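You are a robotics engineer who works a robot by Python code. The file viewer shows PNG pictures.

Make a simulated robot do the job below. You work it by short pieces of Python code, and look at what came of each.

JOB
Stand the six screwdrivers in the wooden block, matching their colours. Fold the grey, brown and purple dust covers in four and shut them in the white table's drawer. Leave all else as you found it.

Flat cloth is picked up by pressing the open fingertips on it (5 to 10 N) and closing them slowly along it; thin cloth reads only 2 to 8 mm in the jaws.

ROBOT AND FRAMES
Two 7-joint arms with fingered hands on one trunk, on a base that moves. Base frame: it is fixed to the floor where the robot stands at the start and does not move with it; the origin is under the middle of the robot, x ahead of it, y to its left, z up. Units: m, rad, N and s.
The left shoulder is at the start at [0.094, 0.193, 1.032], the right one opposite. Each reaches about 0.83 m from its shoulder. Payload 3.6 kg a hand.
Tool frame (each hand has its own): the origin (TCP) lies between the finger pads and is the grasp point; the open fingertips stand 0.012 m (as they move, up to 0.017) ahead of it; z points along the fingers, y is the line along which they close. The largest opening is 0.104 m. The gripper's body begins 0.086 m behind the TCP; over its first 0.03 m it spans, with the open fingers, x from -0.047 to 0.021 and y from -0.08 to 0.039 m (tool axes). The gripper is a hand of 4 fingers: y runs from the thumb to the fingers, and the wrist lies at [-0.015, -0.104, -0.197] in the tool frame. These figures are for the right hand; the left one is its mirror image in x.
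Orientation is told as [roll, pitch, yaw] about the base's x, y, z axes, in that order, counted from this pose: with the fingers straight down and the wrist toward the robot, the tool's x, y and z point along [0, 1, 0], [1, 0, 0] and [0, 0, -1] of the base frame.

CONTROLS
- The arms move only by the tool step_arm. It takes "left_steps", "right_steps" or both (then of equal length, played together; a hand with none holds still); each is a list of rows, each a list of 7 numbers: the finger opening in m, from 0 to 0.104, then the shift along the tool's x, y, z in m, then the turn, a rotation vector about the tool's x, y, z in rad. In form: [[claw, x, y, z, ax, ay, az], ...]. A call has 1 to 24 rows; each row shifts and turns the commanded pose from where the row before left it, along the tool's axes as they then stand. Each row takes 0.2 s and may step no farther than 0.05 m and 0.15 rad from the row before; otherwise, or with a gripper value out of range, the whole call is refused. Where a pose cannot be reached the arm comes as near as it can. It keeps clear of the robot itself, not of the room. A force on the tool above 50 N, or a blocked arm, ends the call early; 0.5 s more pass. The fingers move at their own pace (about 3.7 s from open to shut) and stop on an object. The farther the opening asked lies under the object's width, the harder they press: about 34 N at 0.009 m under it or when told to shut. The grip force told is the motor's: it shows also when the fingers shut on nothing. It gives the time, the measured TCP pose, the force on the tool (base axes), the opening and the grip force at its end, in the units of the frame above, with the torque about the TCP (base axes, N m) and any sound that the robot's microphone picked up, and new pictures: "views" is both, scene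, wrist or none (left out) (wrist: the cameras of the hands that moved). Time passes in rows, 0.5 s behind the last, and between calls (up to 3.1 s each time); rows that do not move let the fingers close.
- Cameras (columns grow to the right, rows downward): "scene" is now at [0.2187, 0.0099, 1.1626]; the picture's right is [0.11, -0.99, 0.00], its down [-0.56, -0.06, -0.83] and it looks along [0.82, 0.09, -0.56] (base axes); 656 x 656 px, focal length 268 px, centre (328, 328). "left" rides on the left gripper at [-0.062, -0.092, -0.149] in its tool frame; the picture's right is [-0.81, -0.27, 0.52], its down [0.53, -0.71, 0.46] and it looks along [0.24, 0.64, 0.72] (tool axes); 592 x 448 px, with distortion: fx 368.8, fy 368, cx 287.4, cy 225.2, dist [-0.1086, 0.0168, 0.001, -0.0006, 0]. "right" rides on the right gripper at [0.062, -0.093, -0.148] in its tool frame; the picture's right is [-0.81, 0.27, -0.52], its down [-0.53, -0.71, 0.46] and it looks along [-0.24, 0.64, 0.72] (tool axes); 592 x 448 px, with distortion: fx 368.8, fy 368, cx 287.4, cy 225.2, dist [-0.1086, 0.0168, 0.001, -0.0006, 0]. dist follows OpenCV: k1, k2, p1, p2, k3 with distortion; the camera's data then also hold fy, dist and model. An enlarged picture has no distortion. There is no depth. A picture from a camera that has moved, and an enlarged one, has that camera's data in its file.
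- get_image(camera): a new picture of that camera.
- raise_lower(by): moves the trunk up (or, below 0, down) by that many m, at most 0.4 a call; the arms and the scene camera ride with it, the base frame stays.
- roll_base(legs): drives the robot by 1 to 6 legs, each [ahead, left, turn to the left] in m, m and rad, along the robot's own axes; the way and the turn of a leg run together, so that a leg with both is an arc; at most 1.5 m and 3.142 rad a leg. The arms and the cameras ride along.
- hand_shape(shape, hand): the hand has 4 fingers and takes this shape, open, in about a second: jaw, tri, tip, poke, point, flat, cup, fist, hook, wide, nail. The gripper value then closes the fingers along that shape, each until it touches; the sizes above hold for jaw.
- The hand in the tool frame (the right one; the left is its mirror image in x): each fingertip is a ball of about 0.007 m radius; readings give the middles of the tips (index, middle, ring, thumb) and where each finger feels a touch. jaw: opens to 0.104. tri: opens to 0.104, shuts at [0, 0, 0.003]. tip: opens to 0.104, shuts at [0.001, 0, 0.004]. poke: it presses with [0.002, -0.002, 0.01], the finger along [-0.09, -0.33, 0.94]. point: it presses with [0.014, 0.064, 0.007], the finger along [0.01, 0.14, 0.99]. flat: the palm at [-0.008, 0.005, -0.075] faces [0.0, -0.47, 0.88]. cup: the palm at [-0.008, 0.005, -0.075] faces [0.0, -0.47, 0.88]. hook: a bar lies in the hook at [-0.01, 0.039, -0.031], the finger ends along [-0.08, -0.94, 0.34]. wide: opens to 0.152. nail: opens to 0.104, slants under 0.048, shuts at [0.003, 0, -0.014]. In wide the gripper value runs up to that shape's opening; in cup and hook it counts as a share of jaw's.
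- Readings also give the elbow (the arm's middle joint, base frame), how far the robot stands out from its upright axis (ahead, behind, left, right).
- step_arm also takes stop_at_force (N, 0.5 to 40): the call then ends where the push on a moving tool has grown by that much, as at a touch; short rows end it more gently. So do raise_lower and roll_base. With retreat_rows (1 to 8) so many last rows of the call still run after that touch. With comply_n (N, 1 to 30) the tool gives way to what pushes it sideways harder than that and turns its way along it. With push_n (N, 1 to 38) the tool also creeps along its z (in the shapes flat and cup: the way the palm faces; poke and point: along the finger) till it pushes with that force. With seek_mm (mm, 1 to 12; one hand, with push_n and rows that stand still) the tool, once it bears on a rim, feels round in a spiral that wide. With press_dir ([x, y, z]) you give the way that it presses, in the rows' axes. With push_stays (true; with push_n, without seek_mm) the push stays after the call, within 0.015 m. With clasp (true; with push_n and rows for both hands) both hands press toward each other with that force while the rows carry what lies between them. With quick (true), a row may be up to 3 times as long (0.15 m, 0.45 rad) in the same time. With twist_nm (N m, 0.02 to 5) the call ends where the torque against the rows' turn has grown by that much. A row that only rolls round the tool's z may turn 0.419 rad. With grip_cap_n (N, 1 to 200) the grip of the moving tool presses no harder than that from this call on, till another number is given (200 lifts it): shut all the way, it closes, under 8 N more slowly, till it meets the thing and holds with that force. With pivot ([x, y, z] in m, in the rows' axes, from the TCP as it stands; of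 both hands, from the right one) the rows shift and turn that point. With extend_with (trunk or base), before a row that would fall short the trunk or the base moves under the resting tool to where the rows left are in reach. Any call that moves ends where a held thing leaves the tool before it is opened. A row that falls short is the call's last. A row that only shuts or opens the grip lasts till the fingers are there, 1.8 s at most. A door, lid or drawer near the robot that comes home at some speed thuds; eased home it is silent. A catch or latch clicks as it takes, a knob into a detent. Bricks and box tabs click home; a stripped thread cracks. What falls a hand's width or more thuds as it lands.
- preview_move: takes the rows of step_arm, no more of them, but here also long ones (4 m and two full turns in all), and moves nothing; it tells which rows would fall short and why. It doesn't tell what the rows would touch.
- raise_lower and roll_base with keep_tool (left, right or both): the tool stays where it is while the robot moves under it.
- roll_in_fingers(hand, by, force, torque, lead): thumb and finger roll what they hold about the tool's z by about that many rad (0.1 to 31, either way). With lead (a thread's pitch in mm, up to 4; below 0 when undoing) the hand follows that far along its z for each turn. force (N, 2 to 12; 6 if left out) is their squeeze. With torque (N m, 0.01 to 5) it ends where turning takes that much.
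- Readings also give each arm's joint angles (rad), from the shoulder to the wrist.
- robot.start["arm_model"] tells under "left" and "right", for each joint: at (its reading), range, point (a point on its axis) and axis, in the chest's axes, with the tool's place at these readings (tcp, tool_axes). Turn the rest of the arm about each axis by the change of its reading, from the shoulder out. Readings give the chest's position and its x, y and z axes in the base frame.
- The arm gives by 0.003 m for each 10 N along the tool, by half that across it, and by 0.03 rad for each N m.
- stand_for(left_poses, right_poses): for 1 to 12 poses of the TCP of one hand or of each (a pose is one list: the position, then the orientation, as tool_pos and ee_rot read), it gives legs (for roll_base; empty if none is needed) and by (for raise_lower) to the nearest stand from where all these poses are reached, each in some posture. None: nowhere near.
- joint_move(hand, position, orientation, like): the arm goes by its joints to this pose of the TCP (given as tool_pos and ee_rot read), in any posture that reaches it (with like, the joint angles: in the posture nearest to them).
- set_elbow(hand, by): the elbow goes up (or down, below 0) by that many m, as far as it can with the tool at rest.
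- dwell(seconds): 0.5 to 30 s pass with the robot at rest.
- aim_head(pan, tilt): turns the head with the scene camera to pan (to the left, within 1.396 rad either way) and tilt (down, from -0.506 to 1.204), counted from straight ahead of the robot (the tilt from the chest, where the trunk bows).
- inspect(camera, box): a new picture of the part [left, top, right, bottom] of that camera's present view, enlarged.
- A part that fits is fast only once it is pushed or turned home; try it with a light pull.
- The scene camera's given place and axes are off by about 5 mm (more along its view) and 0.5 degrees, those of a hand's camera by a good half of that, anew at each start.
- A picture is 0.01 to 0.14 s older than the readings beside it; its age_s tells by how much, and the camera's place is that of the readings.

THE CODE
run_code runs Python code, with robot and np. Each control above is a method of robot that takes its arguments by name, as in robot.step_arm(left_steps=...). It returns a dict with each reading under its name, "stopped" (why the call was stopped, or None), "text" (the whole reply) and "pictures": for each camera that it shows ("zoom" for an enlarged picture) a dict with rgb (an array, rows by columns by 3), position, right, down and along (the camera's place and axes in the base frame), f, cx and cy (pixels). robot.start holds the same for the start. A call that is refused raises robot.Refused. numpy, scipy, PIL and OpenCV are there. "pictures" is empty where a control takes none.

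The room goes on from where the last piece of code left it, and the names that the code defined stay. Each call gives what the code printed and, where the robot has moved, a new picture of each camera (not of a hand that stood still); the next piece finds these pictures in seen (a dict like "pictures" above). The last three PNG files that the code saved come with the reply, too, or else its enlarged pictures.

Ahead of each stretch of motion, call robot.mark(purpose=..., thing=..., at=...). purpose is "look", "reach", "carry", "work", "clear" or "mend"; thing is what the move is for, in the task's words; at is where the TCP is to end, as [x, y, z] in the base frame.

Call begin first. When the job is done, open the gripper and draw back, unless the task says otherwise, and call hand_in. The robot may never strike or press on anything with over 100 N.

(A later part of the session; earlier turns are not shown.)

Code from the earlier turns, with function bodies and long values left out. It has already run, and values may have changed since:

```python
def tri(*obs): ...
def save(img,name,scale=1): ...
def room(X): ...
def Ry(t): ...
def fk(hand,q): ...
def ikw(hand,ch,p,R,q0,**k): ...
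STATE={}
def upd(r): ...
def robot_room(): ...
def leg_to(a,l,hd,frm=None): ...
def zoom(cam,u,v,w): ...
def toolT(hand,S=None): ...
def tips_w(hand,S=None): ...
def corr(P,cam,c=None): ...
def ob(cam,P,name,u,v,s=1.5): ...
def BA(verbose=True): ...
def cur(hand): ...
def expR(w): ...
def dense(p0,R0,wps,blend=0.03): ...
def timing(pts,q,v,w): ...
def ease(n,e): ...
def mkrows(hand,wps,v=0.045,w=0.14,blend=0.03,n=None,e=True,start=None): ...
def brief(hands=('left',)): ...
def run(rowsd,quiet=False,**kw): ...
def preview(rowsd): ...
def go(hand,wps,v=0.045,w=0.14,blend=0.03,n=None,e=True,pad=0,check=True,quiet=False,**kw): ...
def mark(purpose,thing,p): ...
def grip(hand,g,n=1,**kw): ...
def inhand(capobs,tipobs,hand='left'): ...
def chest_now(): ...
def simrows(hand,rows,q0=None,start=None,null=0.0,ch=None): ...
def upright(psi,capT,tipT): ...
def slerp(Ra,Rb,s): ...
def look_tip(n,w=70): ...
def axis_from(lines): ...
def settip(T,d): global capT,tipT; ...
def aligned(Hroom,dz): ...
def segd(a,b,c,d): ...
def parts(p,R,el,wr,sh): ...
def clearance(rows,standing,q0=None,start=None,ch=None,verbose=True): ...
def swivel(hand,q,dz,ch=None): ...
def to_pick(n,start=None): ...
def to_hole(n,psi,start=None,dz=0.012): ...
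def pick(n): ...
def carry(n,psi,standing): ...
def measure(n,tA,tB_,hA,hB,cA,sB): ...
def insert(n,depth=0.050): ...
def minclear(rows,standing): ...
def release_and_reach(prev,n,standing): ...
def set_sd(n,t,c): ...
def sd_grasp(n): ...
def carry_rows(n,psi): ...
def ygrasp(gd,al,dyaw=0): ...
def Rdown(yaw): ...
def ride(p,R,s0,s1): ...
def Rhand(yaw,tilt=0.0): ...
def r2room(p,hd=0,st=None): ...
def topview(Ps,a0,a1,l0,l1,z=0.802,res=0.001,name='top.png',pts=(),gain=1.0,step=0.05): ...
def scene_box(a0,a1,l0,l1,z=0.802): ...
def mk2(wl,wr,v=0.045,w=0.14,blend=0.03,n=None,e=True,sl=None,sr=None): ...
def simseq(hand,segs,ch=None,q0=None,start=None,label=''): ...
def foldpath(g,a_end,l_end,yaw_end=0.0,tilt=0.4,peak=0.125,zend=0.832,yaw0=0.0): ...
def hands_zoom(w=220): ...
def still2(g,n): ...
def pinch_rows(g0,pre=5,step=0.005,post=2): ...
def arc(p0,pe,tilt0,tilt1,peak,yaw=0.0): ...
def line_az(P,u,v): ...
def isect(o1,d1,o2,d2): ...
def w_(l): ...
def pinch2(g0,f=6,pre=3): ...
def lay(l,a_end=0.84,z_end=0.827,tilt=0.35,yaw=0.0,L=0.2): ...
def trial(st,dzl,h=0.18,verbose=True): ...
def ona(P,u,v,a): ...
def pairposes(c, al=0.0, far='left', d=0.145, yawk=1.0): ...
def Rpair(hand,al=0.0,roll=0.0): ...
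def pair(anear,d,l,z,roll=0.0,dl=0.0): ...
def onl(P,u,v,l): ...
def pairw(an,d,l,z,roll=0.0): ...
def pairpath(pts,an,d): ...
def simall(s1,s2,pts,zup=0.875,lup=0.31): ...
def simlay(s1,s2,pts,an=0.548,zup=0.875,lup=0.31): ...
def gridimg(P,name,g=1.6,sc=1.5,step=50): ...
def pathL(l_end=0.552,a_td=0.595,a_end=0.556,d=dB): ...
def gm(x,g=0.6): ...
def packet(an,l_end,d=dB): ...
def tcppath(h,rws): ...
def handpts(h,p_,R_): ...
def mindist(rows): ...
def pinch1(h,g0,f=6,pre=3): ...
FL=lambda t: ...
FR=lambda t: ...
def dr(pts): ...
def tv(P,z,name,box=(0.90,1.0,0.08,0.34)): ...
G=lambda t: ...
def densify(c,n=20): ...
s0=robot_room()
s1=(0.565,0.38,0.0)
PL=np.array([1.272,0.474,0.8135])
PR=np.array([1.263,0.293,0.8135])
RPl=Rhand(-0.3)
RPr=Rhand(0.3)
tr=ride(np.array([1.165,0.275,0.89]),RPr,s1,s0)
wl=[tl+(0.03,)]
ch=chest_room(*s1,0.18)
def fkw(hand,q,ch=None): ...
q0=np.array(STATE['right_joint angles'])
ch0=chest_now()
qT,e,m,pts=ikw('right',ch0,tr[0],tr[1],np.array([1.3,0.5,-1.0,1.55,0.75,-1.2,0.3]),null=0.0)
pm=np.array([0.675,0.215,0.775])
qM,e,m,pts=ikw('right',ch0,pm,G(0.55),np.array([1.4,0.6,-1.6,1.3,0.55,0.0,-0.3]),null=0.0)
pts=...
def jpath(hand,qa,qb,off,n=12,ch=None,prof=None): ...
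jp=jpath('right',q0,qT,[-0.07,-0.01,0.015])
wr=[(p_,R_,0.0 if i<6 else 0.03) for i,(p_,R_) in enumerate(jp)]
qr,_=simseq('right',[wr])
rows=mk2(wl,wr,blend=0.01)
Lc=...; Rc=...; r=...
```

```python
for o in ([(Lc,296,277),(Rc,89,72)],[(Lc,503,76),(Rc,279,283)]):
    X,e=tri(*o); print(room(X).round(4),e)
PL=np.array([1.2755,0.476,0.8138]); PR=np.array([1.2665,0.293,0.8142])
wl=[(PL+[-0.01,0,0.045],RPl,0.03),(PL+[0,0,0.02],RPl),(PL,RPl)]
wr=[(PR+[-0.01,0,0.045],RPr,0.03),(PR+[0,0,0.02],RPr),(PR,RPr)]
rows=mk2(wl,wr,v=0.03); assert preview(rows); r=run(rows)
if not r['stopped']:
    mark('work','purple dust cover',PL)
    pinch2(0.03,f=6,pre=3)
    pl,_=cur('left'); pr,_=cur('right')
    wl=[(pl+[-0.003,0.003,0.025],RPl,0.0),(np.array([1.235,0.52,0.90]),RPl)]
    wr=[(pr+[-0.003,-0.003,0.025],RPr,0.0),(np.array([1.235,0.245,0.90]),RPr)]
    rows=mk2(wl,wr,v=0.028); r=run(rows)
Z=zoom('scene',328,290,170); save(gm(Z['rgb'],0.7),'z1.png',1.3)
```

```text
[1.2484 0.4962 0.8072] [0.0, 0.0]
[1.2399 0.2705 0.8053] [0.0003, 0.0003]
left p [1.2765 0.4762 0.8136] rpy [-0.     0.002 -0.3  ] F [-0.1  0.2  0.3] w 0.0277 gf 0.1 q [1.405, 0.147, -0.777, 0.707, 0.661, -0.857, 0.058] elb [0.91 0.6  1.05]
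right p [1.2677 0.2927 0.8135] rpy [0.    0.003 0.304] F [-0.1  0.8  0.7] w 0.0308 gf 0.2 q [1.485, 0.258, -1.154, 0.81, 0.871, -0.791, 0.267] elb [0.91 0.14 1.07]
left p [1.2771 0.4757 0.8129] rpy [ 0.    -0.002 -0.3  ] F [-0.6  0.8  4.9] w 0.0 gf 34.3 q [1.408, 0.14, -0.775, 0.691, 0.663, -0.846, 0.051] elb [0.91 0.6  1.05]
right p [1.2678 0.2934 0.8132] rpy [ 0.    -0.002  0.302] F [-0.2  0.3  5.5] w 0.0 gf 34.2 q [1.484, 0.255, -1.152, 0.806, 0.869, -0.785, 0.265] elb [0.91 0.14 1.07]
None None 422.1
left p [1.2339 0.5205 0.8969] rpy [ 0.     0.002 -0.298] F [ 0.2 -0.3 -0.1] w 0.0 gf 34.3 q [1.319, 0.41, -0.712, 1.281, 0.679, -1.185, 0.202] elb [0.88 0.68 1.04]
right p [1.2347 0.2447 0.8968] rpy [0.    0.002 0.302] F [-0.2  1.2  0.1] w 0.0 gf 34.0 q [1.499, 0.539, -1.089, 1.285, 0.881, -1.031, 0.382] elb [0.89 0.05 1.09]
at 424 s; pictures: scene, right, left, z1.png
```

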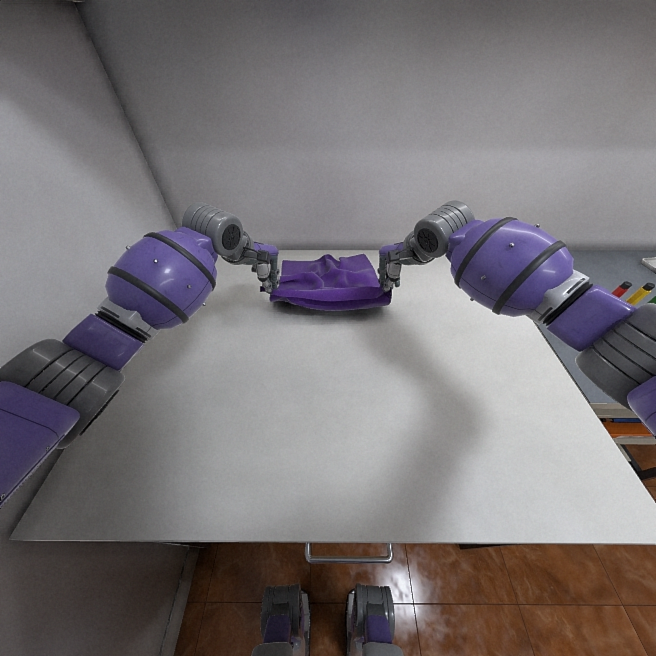

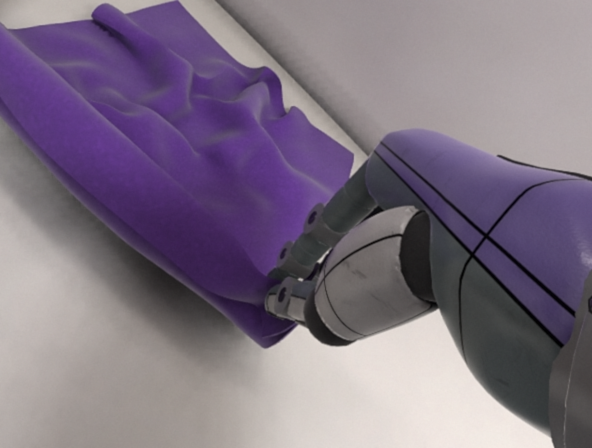

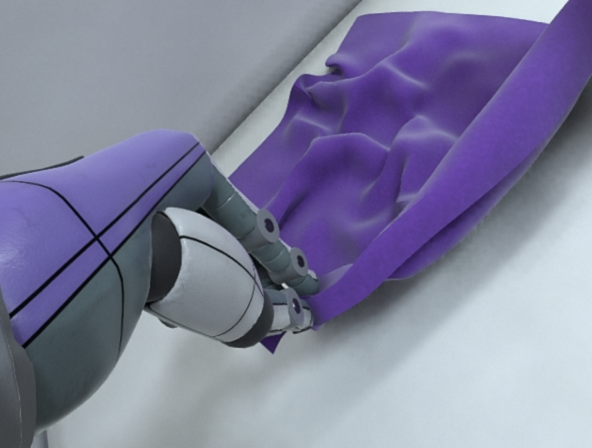

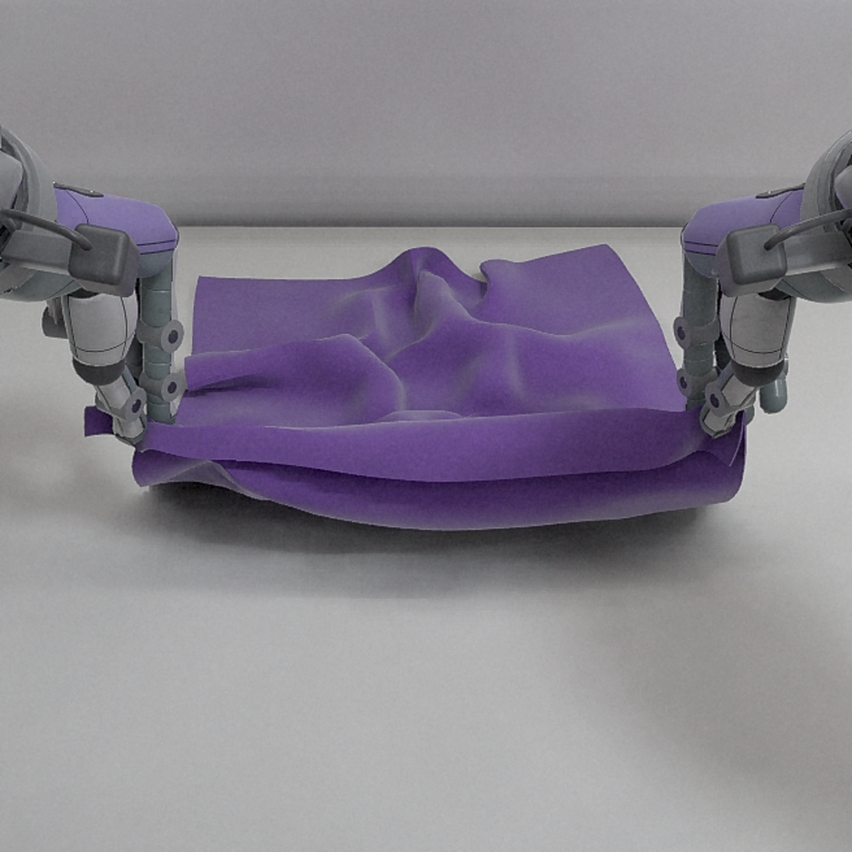

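```python
HL=lambda t:Ry(-t)@RPl; HR=lambda t:Ry(-t)@RPr
mark('work','purple dust cover',[1.15,0.523,1.18])
wl=[(np.array([1.19,0.522,1.02]),HL(0.15),0.0),(np.array([1.15,0.523,1.18]),HL(0.35))]
wr=[(np.array([1.19,0.243,1.02]),HR(0.15),0.0),(np.array([1.15,0.241,1.18]),HR(0.35))]
rows=mk2(wl,wr,v=0.035); simseq('left',[wl]); assert preview(rows); r=run(rows)
Zs=corr(zoom('scene',328,270,300),'scene'); gridimg(Zs,'z1.png',1.7)
```

```text
left [1.15 0.52 1.18] [ 1.56  0.59 -0.54  1.99  0.74 -1.66  0.45] m 0.35 e 0.000 elb [0.89 0.73 1.12] l[0.69 0.73] zmin 1.04 wr [0.99 0.57 1.33]
left p [1.1503 0.523  1.1801] rpy [ 0.107 -0.333 -0.323] F [ 0.  -1.4 -0.6] w 0.0 gf 33.8 q [1.56, 0.588, -0.538, 1.983, 0.745, -1.655, 0.449] elb [0.89 0.74 1.12]
right p [1.1494 0.2415 1.1799] rpy [-0.108 -0.332  0.316] F [-0.1  2.4  0.2] w 0.0 gf 33.8 q [1.796, 0.798, -0.892, 1.993, 0.904, -1.452, 0.665] elb [ 0.87 -0.02  1.18]
at 427 s; pictures: scene, right, left, z1.png
```

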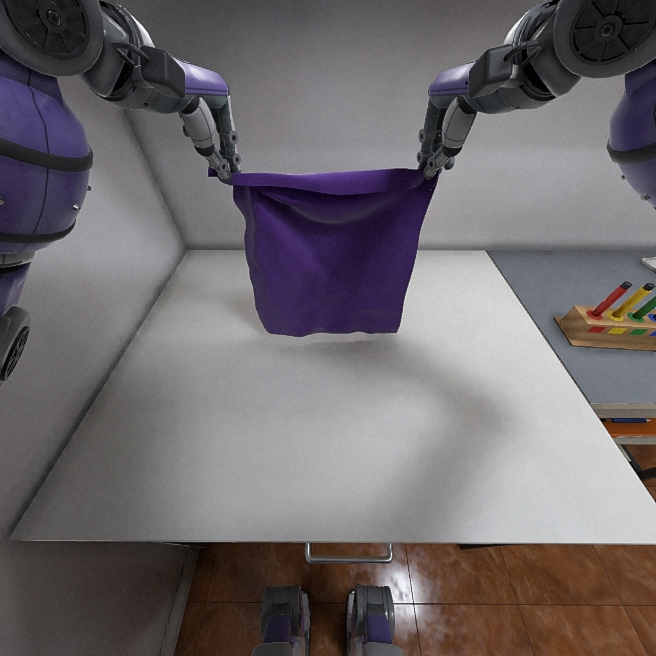

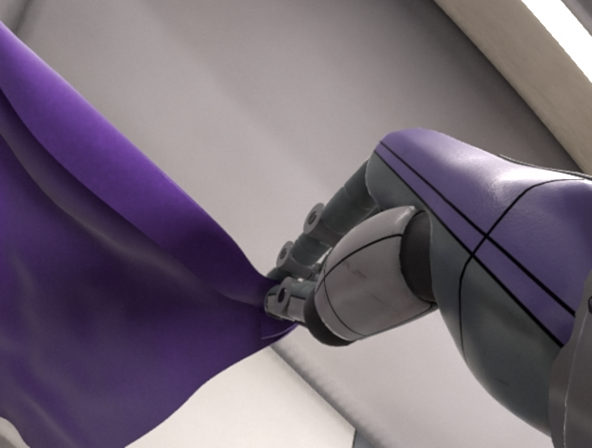

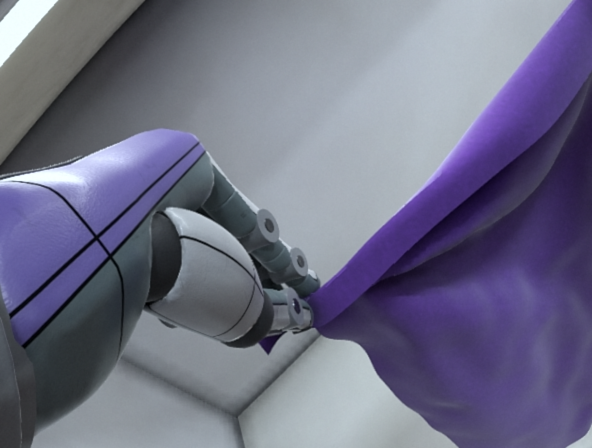

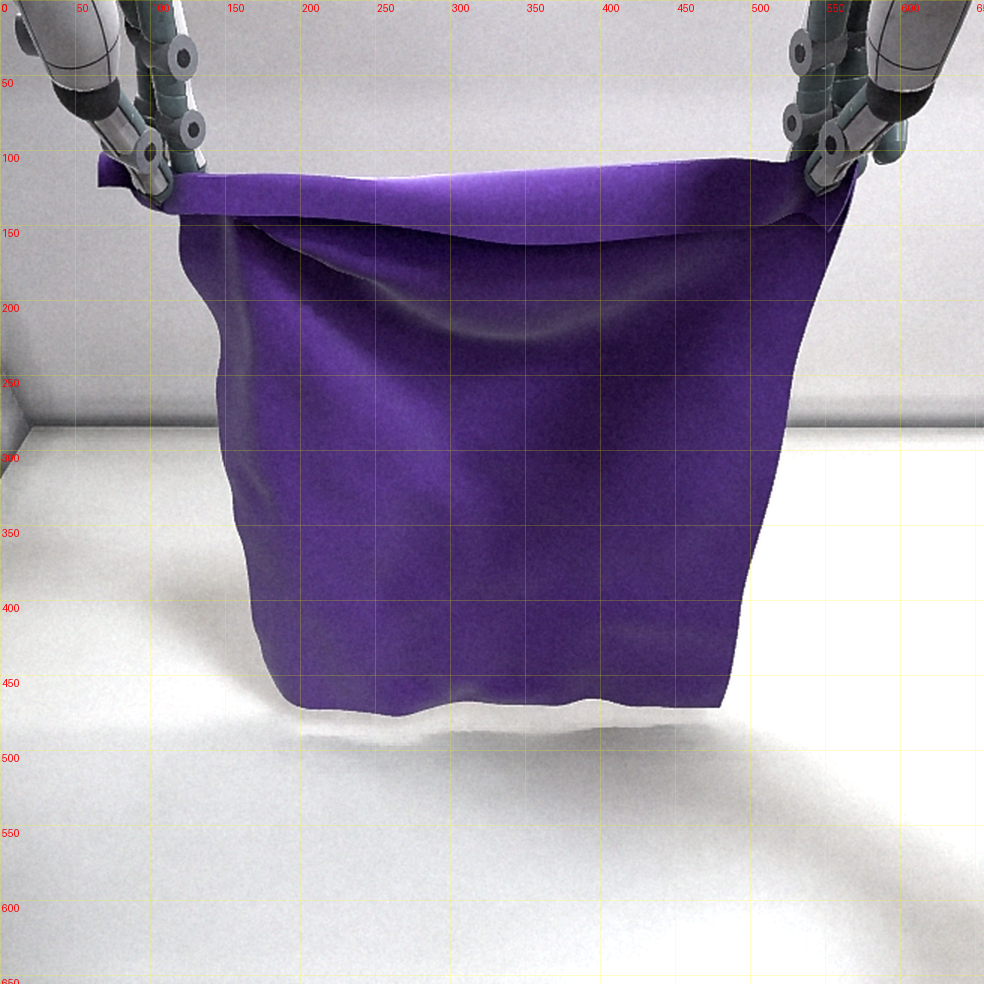

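```python
mark('carry','purple dust cover',[1.21,0.34,1.185])
r=upd(robot.roll_base(legs=[leg_to(0.455,0.195,0.0)])); print(r['stopped'],robot_room())
pl,_=cur('left'); pr,_=cur('right'); lm=(pl[1]+pr[1])/2; print(pl,pr)
HL=lambda t:Ry(-t)@Rhand(0.05); HR=lambda t:Ry(-t)@Rhand(0.2)
wl=[(np.array([1.215,lm+0.14,1.19]),HL(0.55),0.0)]; wr=[(np.array([1.215,lm-0.14,1.19]),HR(0.55),0.0)]
rows=mk2(wl,wr,v=0.035); simseq('left',[wl]); assert preview(rows); r=run(rows)
Zs=corr(zoom('scene',328,240,260),'scene'); gridimg(Zs,'z1.png',1.7)
```

```text
None [0.4603 0.1937 0.008 ]
[1.032  0.3373 1.1794] [1.0322 0.0561 1.1792]
 left [1.22 0.34 1.19] [ 1.7   0.3  -0.64  1.29  0.29 -1.19  0.57] m 0.40 e 0.000 elb [0.81 0.47 1.14] l[0.47 0.54] zmin 1.12 wr [1.02 0.35 1.3 ]
left p [1.2139 0.3356 1.1904] rpy [-0.028 -0.546  0.054] F [-0.4 -0.4 -0.7] w 0.0 gf 34.0 q [1.696, 0.298, -0.628, 1.286, 0.29, -1.199, 0.557] elb [0.81 0.46 1.14]
right p [1.2137 0.0553 1.1905] rpy [-0.122 -0.534  0.236] F [0.1 0.9 0. ] w 0.0 gf 33.6 q [1.852, 0.487, -0.956, 1.278, 0.651, -1.011, 0.469] elb [ 0.81 -0.12  1.18]
at 431 s; pictures: scene, right, left, z1.png
```

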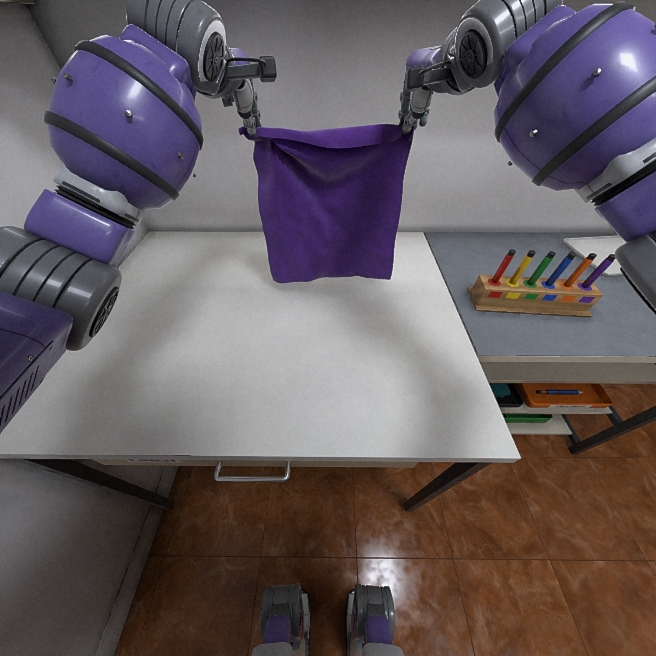

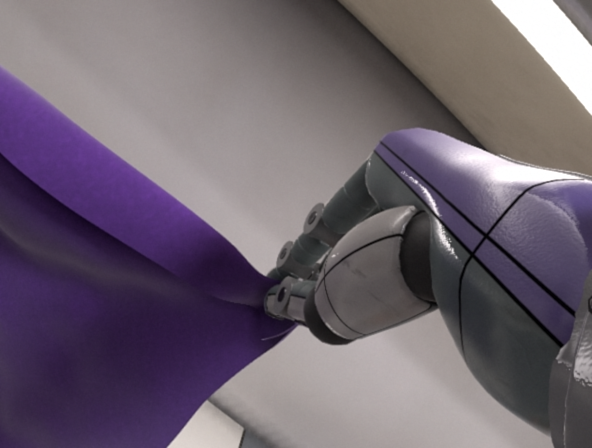

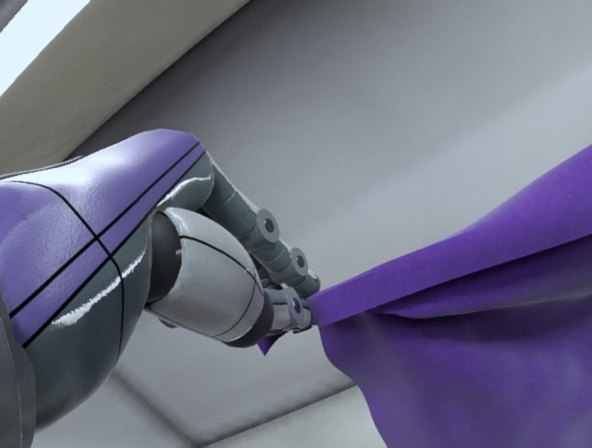

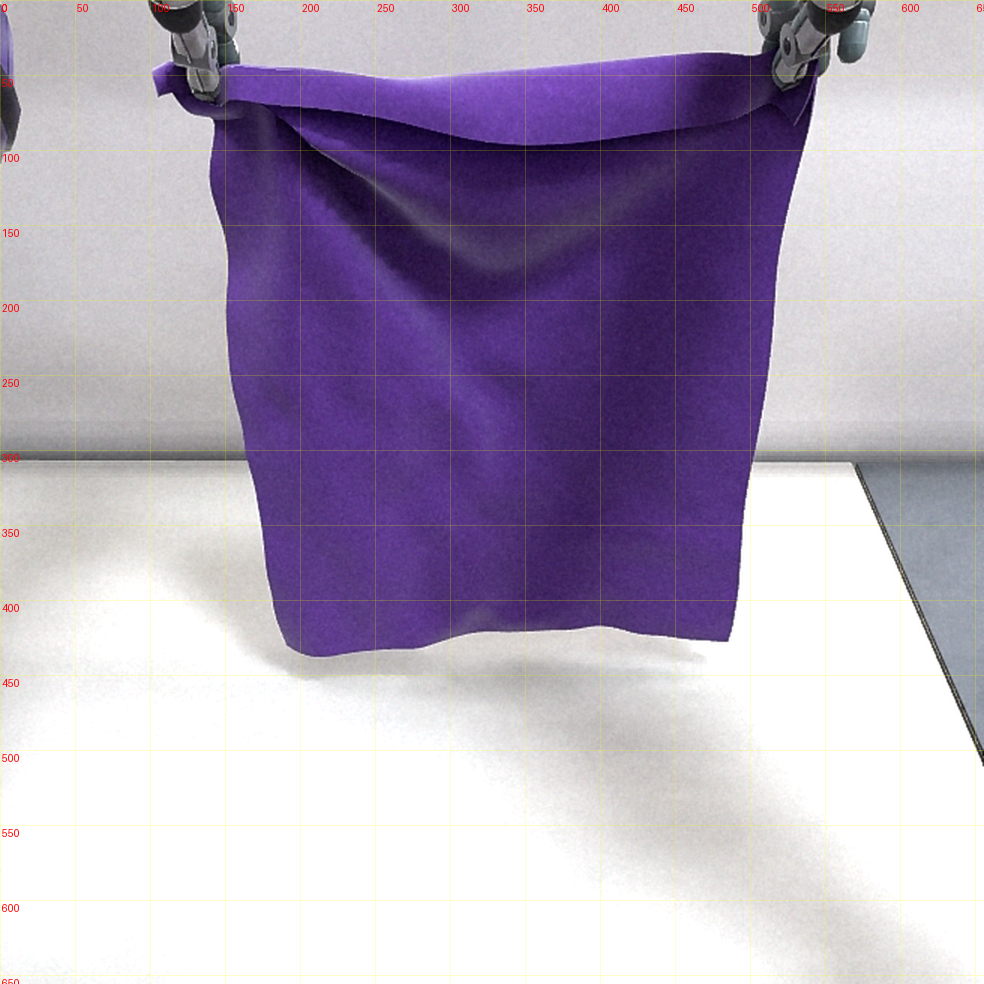

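```python
P=[(1.185,1.158,0.5),(1.14,1.122,0.45),(0.95,0.915,0.15),(0.88,0.868,0.05),(0.818,0.853,0.0),(0.818,0.838,0.0),(0.836,0.823,0.0)]
ll=lm+0.141; lr=lm-0.141
wl=[(np.array([a,ll,z]),Ry(-t)@Rhand(0.05-0.2*min(1,(0.55-t)/0.5)),0.0) for a,z,t in P]; wr=[(np.array([a,lr,z]),HR(t),0.0) for a,z,t in P]
simseq('left',[wl[:3],wl[3:5],wl[5:]]); simseq('right',[wr[:3],wr[3:5],wr[5:]])
mark('work','purple dust cover',wl[-1][0])
rows=mk2(wl,wr,v=0.03,blend=0.012); print(len(rows['left'])); assert preview(rows); r=run(rows)
S,Z=scene_box(0.77,1.22,0.0,0.40)
topview([S,Z],0.74,1.26,-0.05,0.45,z=0.804,res=0.0006,name='top.png',gain=1.5)
```

```text
left [0.95 0.34 0.92] [ 0.89  0.7  -0.66  2.2   0.33 -1.43  0.77] m 0.31 e 0.000 elb [0.65 0.57 1.  ] l[0.47 0.57] zmin 1.00 wr [0.82 0.36 1.09]
 left [0.82 0.34 0.85] [ 0.56  0.85 -0.71  2.46  0.24 -1.43  0.9 ] m 0.05 e 0.000 elb [0.57 0.61 0.99] l[0.58 0.61] zmin 0.99 wr [0.72 0.37 1.05]
 left [0.84 0.34 0.82] [ 0.56  0.82 -0.73  2.34  0.21 -1.34  0.87] m 0.18 e 0.000 elb [0.57 0.6  0.99] l[0.60 0.60] zmin 0.99 wr [0.73 0.37 1.02]
 right [0.95 0.06 0.92] [ 1.22  0.92 -1.08  2.2   0.45 -1.26  1.  ] m 0.31 e 0.000 elb [ 0.68 -0.23  1.07] l[-0.23 -0.14] zmin 1.07 wr [0.82 0.02 1.1 ]
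 right [0.82 0.06 0.85] [ 0.97  1.04 -1.18  2.46  0.27 -1.33  1.18] m 0.05 e 0.000 elb [ 0.63 -0.25  1.06] l[-0.25 -0.23] zmin 1.06 wr [0.72 0.02 1.05]
 right [0.84 0.06 0.82] [ 0.96  1.   -1.2   2.34  0.24 -1.25  1.16] m 0.17 e 0.000 elb [ 0.63 -0.25  1.05] l[-0.25 -0.25] zmin 1.05 wr [0.74 0.02 1.02]
21
left p [0.8377 0.3356 0.8222] rpy [-0.004  0.002 -0.15 ] F [-0.1  0.2  1.5] w 0.0 gf 34.1 q [0.583, 0.829, -0.761, 2.325, 0.211, -1.325, 0.892] elb [0.57 0.6  0.99]
right p [0.8379 0.0581 0.8213] rpy [ 0.005 -0.005  0.194] F [-0.5  0.7  1. ] w 0.0 gf 33.9 q [0.942, 0.983, -1.197, 2.327, 0.223, -1.241, 1.166] elb [ 0.63 -0.24  1.05]
at 436 s; pictures: scene, right, left, top.png
```

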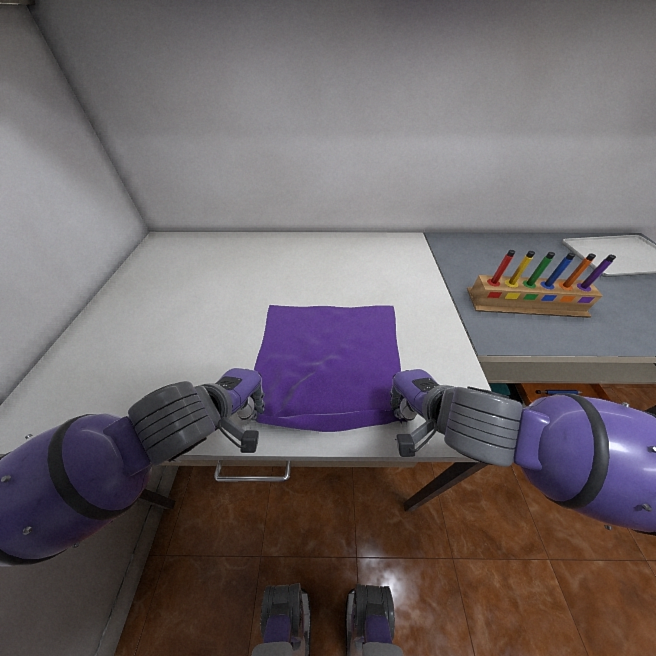

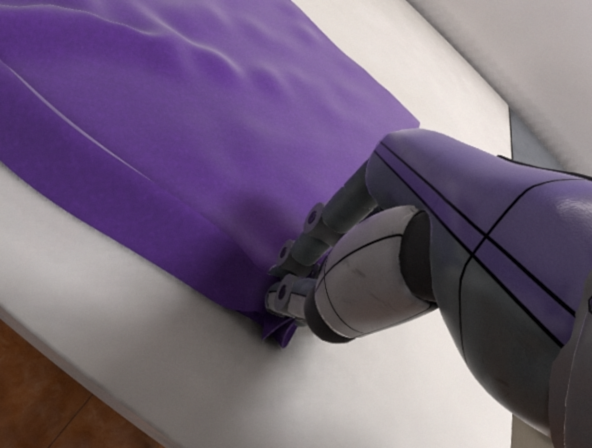

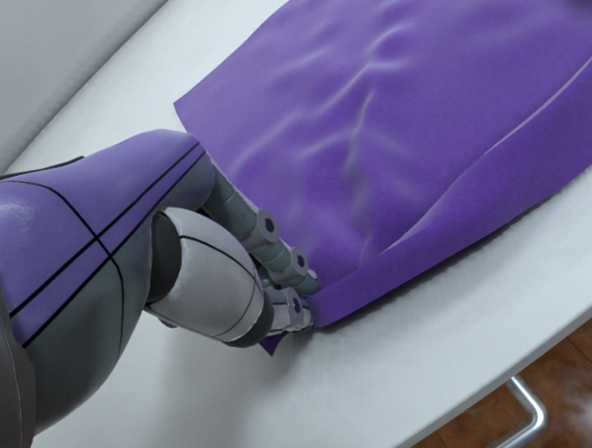

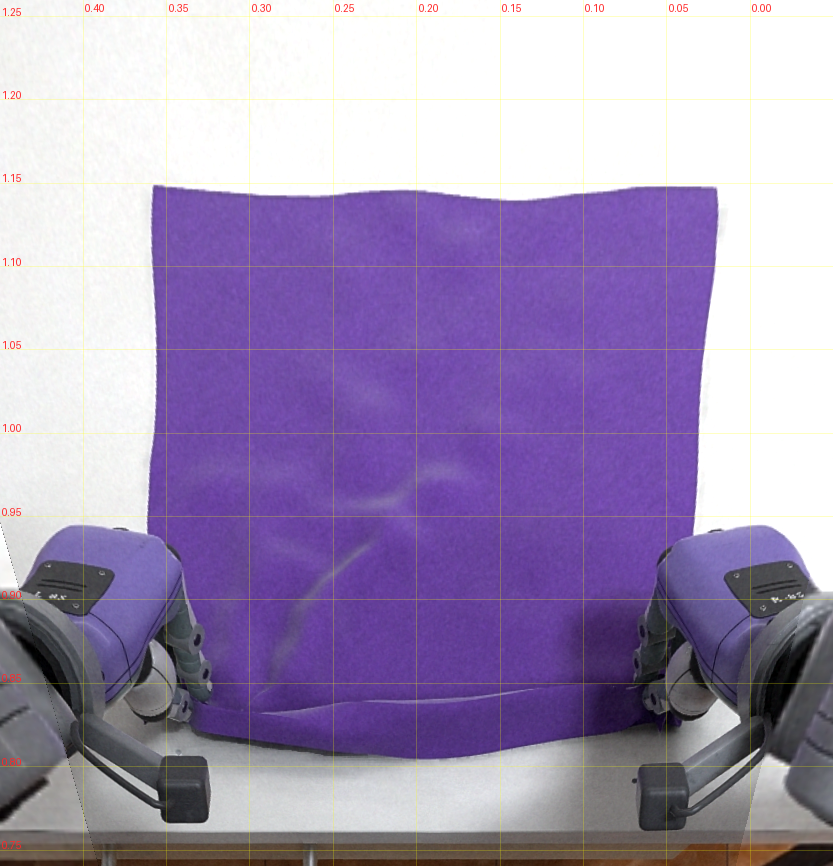

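```python
for uv in [(190,430),(350,421),(486,427)]:
    print([ona(Zs,*uv,a_).round(3) for a_ in (1.195,1.215,1.235)])
print(ona(Zs,350,96,1.19).round(3),ona(Zs,350,45,1.215).round(3))
a=corr(zoom('left',420,260,330),'left'); b=corr(zoom('right',170,250,330),'right'); c=zoom('scene',328,412,160)
save(np.hstack([gm(a['rgb'],0.6),gm(b['rgb'],0.6)]),'z1.png',1.3); save(gm(c['rgb'],0.6)[200:480],'z2.png',2)
```

```text
[array([1.195, 0.347, 0.85 ]), array([1.215, 0.352, 0.834]), array([1.235, 0.358, 0.818])]
[array([1.195, 0.175, 0.863]), array([1.215, 0.174, 0.848]), array([1.235, 0.174, 0.832])]
[array([1.195, 0.03 , 0.856]), array([1.215, 0.024, 0.84 ]), array([1.235, 0.018, 0.824])]
[1.19  0.181 1.161] [1.215 0.182 1.186]
at 436 s; pictures: z1.png, z2.png
```

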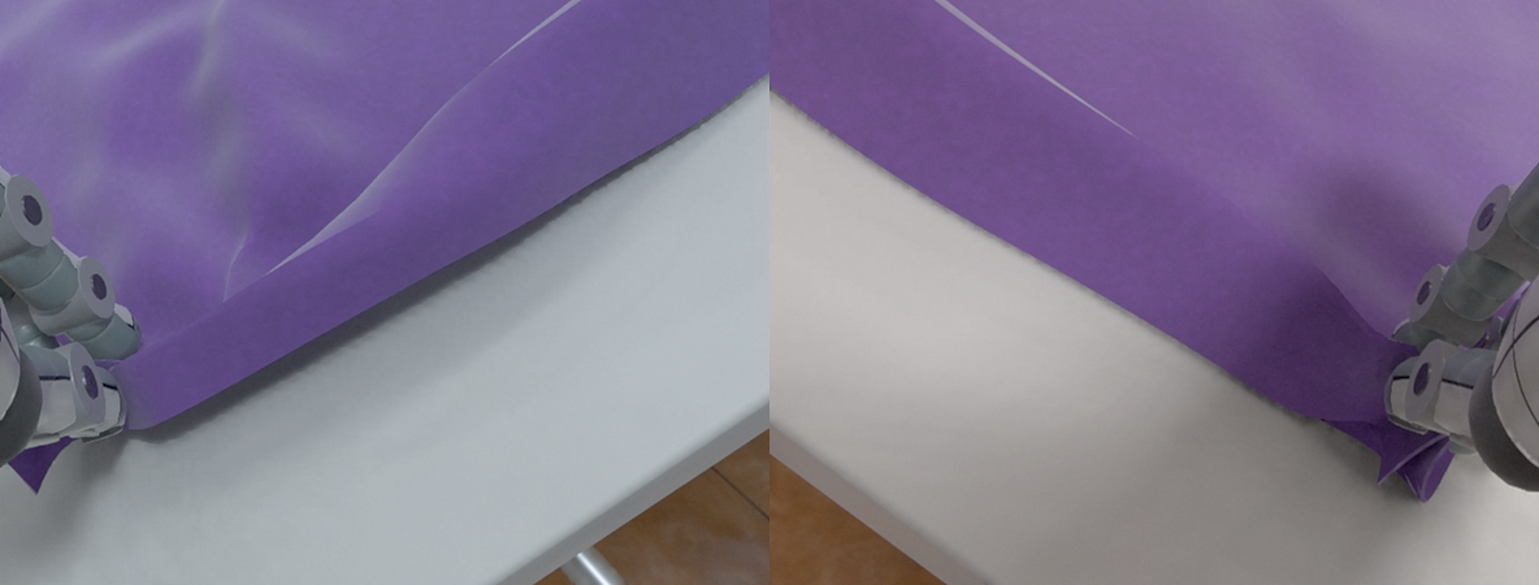

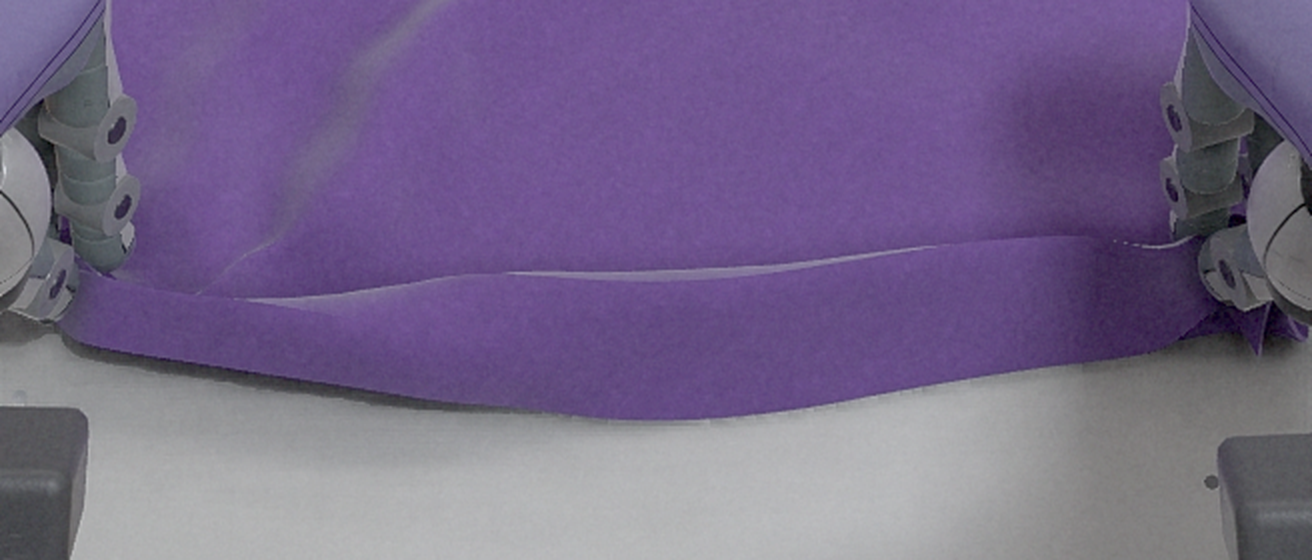

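```python
pl,_=cur('left'); pr,_=cur('right')
wl=[(np.array([0.83,pl[1],0.827]),Ry(0.25)@Rhand(-0.15),0.0),(np.array([0.795,pl[1],0.823]),Ry(0.5)@Rhand(-0.15))]
wr=[(np.array([0.83,pr[1]-0.002,0.827]),Ry(0.25)@Rhand(0.2),0.0),(np.array([0.795,pr[1]-0.002,0.823]),Ry(0.5)@Rhand(0.2))]
simseq('left',[wl]); simseq('right',[wr])
mark('work','purple dust cover',wl[-1][0])
rows=mk2(wl,wr,v=0.02,w=0.11,blend=0.01); print(len(rows['left'])); assert preview(rows); r=run(rows)
S,Z=scene_box(0.75,1.2,0.0,0.40)
topview([S,Z],0.72,1.2,-0.05,0.45,z=0.804,res=0.0006,name='top.png',gain=1.5)
```

```text
left [0.8  0.34 0.82] [ 0.77  0.75 -0.73  2.18  0.75 -1.67  0.81] m 0.21 e 0.000 elb [0.62 0.58 0.99] l[0.58 0.60] zmin 0.99 wr [0.8  0.37 1.04]
 right [0.8  0.06 0.82] [ 1.11  0.93 -1.16  2.18  0.9  -1.42  0.98] m 0.21 e 0.000 elb [ 0.66 -0.23  1.06] l[-0.24 -0.23] zmin 1.05 wr [0.8  0.02 1.04]
6
left p [0.7952 0.3357 0.8227] rpy [-0.08   0.485 -0.169] F [0.3 0.3 0. ] w 0.0 gf 33.9 q [0.761, 0.745, -0.719, 2.185, 0.742, -1.67, 0.806] elb [0.62 0.58 0.99]
right p [0.7951 0.0566 0.8233] rpy [0.105 0.489 0.227] F [-0.3  0.6  0.2] w 0.0 gf 33.8 q [1.117, 0.925, -1.162, 2.182, 0.901, -1.421, 0.988] elb [ 0.66 -0.23  1.06]
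at 438 s; pictures: scene, right, left, top.png
```

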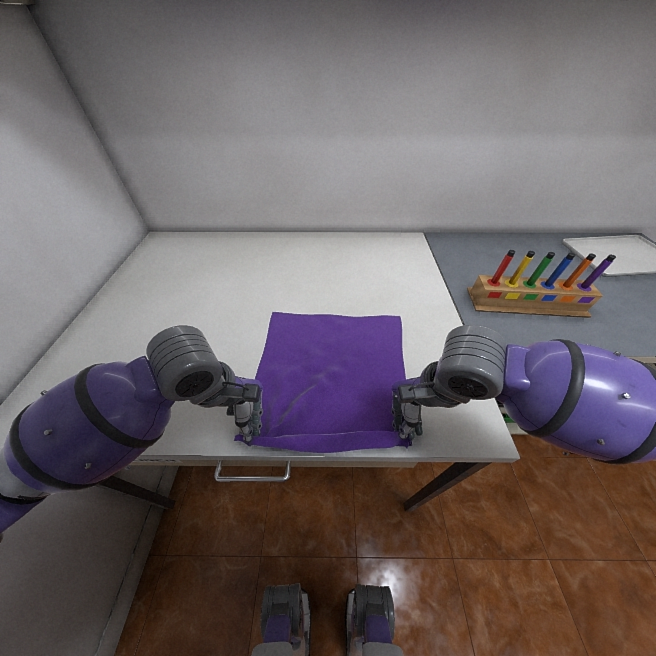

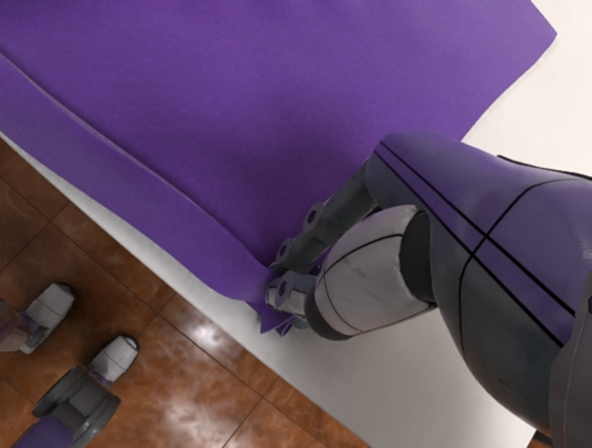

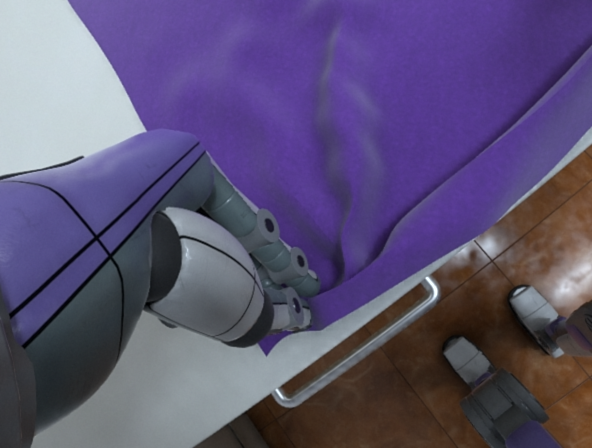

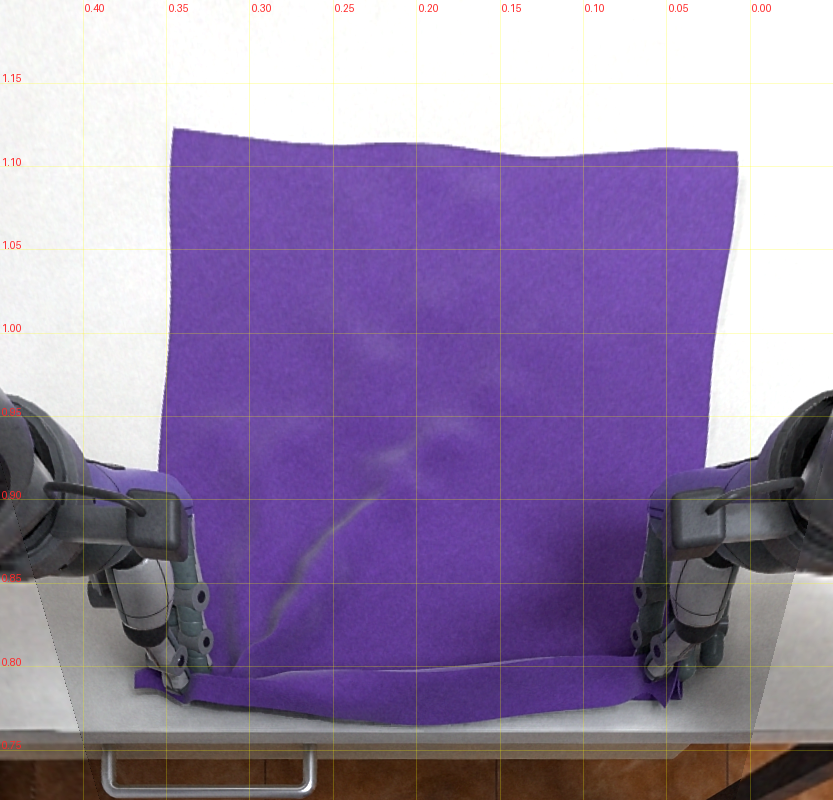

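```python
pl,Rl_=cur('left'); pr,Rr_=cur('right')
mark('clear','purple dust cover',[0.90,0.34,0.89])
run({'left':[[0.0]+(Rl_.T@np.array([0,0,0.003])).tolist()+[0,0,0],[0.04,0,0,0,0,0,0]],'right':[[0.0]+(Rr_.T@np.array([0,0,0.003])).tolist()+[0,0,0],[0.04,0,0,0,0,0,0]]},quiet=True)
wl=[(pl+[0.012,0.004,0.04],Rl_,0.04),(np.array([0.86,0.34,0.89]),Rhand(-0.05,-0.15))]
wr=[(pr+[0.012,-0.004,0.04],Rr_,0.04),(np.array([0.86,0.05,0.89]),Rhand(0.05,-0.15))]
rows=mk2(wl,wr,v=0.03); assert preview(rows); r=run(rows)
S,Z=scene_box(0.75,1.2,0.0,0.40)
topview([S,Z],0.72,1.2,-0.05,0.45,z=0.804,res=0.0006,name='top.png',gain=1.5)
```

```text
left p [0.8598 0.3399 0.8903] rpy [ 0.005  0.154 -0.045] F [ 0.   0.4 -0.2] w 0.0406 gf 0.1 q [0.86, 0.742, -0.696, 2.32, 0.522, -1.709, 0.908] elb [0.64 0.58 1.  ]
right p [0.8597 0.0503 0.8903] rpy [0.002 0.154 0.056] F [-0.3  0.6  0.4] w 0.0417 gf 0.0 q [1.19, 0.932, -1.098, 2.328, 0.644, -1.532, 1.173] elb [ 0.67 -0.23  1.07]
at 441 s; pictures: scene, right, left, top.png
```

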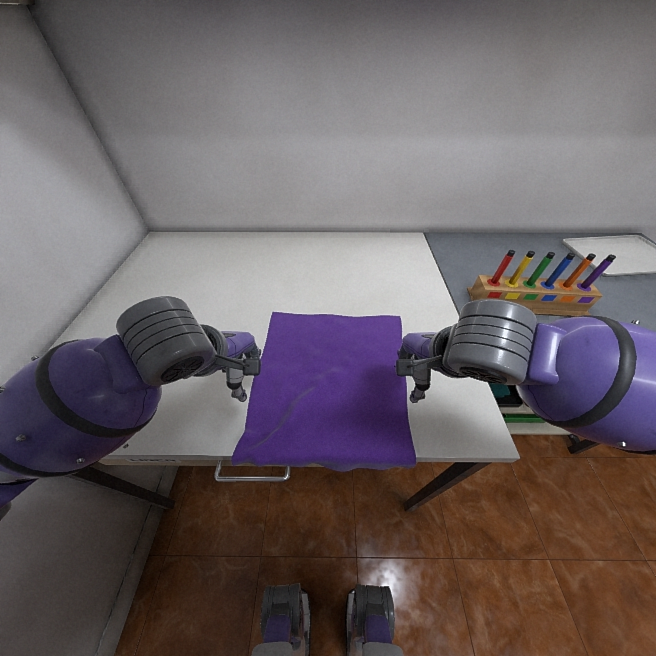

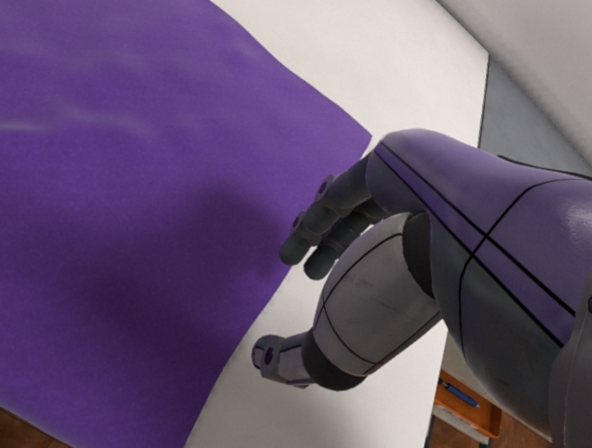

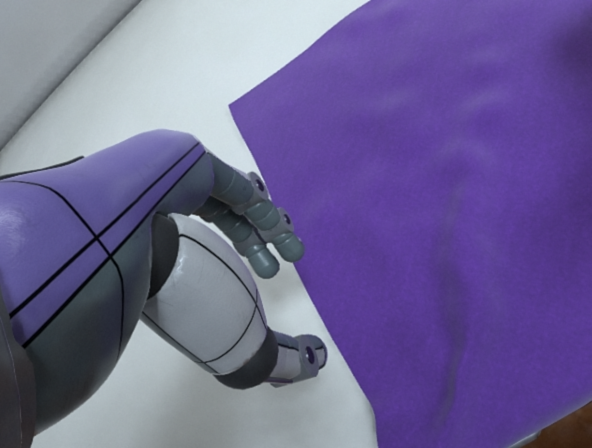

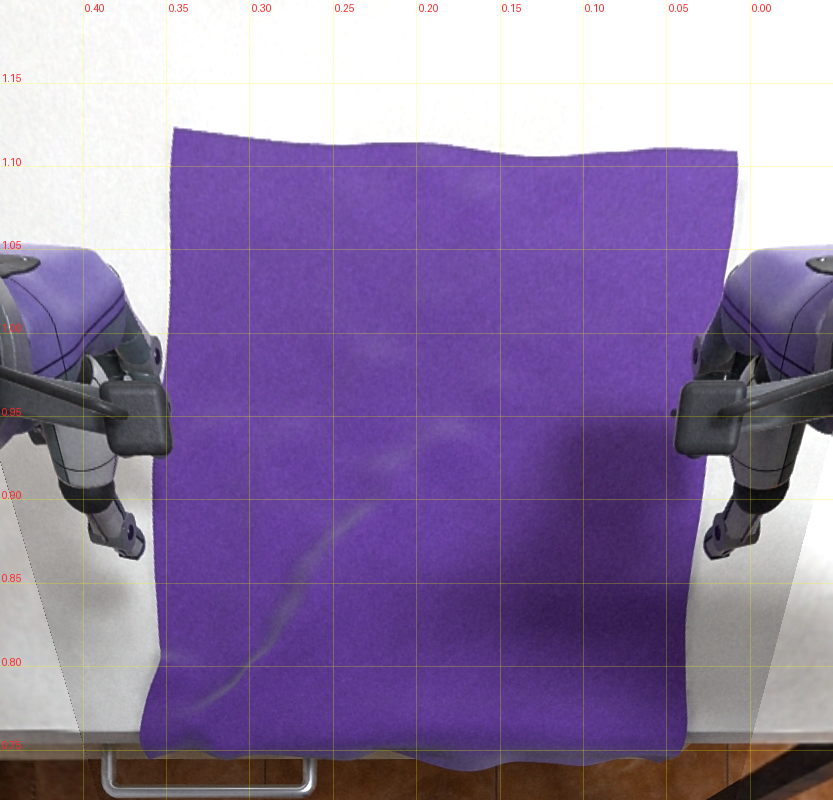

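```python
PL=np.array([0.936,0.325,0.8135]); PR=np.array([0.9245,0.061,0.8138]); R0=Rhand(-0.04)
ll,lr=0.322,0.064
layL=lay(ll,a_end=0.825,L=0.192,tilt=0.28); layR=lay(lr,a_end=0.825,L=0.192,tilt=0.28)
wl=[(PL+[-0.01,0,0.045],R0,0.04),(PL+[0,0,0.02],R0),(PL,R0)]; wr=[(PR+[-0.01,0,0.045],R0,0.04),(PR+[0,0,0.02],R0),(PR,R0)]
simseq('left',[wl,layL[:1],layL[1:]]); simseq('right',[wr,layR[:1],layR[1:]])
mark('reach','purple dust cover',PL)
rows=mk2(wl,wr,v=0.03); assert preview(rows); r=run(rows)
if not r['stopped']:
    mark('work','purple dust cover',layL[0][0])
    pinch2(0.04,f=6)
    pl,_=cur('left'); pr,_=cur('right')
    wl=[(np.array([pl[0]+0.003,ll,0.85]),R0,0.0),(np.array([0.96,ll,0.96]),Rhand(0,0.05)),(np.array([1.02,ll,1.03]),Rhand(0,0.08)),(layL[0][0]+[0,0,0.008],layL[0][1])]
    wr=[(np.array([pr[0]+0.005,lr,0.85]),R0,0.0),(np.array([0.955,lr,0.96]),Rhand(0,0.05)),(np.array([1.02,lr,1.03]),Rhand(0,0.08)),(layR[0][0]+[0,0,0.008],layR[0][1])]
    rows=mk2(wl,wr,v=0.028); assert preview(rows); r=run(rows)
Zs=corr(zoom('scene',328,280,240),'scene'); gridimg(Zs,'z1.png',1.7)
```

```text
left [0.94 0.32 0.81] [ 0.83  0.64 -0.8   1.99  0.26 -1.33  0.86] m 0.30 e 0.000 elb [0.64 0.55 0.98] l[0.55 0.57] zmin 0.98 wr [0.83 0.34 1.01]
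 left [1.08 0.32 1.02] [ 1.4   0.44 -0.68  1.69  0.49 -1.59  0.66] m 0.42 e 0.000 elb [0.77 0.5  1.07] l[0.50 0.55] zmin 0.98 wr [0.96 0.34 1.21]
 left [0.82 0.32 0.83] [ 0.44  0.8  -0.92  2.39 -0.38 -1.31  1.2 ] m 0.12 e 0.000 elb [0.54 0.59 0.98] l[0.51 0.59] zmin 0.98 wr [0.67 0.34 0.99]
 right [0.92 0.06 0.81] [ 1.09  0.79 -1.19  2.04  0.29 -1.33  1.25] m 0.27 e 0.000 elb [ 0.68 -0.2   1.03] l[-0.22 -0.20] zmin 1.03 wr [0.82 0.05 1.01]
 right [1.08 0.06 1.02] [ 1.59  0.61 -1.01  1.7   0.68 -1.45  0.88] m 0.48 e 0.000 elb [ 0.77 -0.16  1.12] l[-0.20 -0.16] zmin 1.04 wr [0.96 0.05 1.21]
 right [0.82 0.06 0.83] [ 0.83  0.93 -1.36  2.4  -0.35 -1.43  1.5 ] m 0.12 e 0.000 elb [ 0.61 -0.23  1.02] l[-0.23 -0.17] zmin 1.02 wr [0.67 0.05 0.99]
left p [0.9362 0.3251 0.8128] rpy [ 0.002  0.    -0.045] F [-0.3  0.7  0.3] w 0.0406 gf 0.0 q [0.827, 0.639, -0.799, 1.988, 0.258, -1.33, 0.859] elb [0.64 0.56 0.98]
right p [0.9252 0.0603 0.8137] rpy [ 0.002 -0.002 -0.042] F [-0.3  0.3  0.3] w 0.0417 gf 0.1 q [1.1, 0.792, -1.192, 2.04, 0.295, -1.33, 1.257] elb [ 0.68 -0.2   1.03]
left p [0.9362 0.3246 0.8125] rpy [ 0.    -0.003 -0.045] F [-0.4 -0.8  5.7] w 0.0 gf 34.5 q [0.824, 0.637, -0.798, 1.988, 0.255, -1.325, 0.859] elb [0.64 0.56 0.98]
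right p [0.9252 0.0612 0.8133] rpy [ 0.004 -0.005 -0.042] F [0.3 0.6 6. ] w 0.0 gf 33.6 q [1.094, 0.791, -1.19, 2.037, 0.29, -1.326, 1.255] elb [ 0.68 -0.2   1.03]
None None 446.4
left p [1.0799 0.3232 1.0286] rpy [-0.002 -0.094  0.002] F [-0.2  0.3  0. ] w 0.0 gf 34.3 q [1.4, 0.428, -0.663, 1.684, 0.483, -1.604, 0.646] elb [0.77 0.5  1.07]
right p [1.0799 0.0643 1.0291] rpy [-0.005 -0.098  0.   ] F [0.1 0.8 0.4] w 0.0 gf 34.1 q [1.593, 0.6, -0.984, 1.696, 0.677, -1.475, 0.862] elb [ 0.78 -0.15  1.12]
at 450 s; pictures: scene, right, left, z1.png
```

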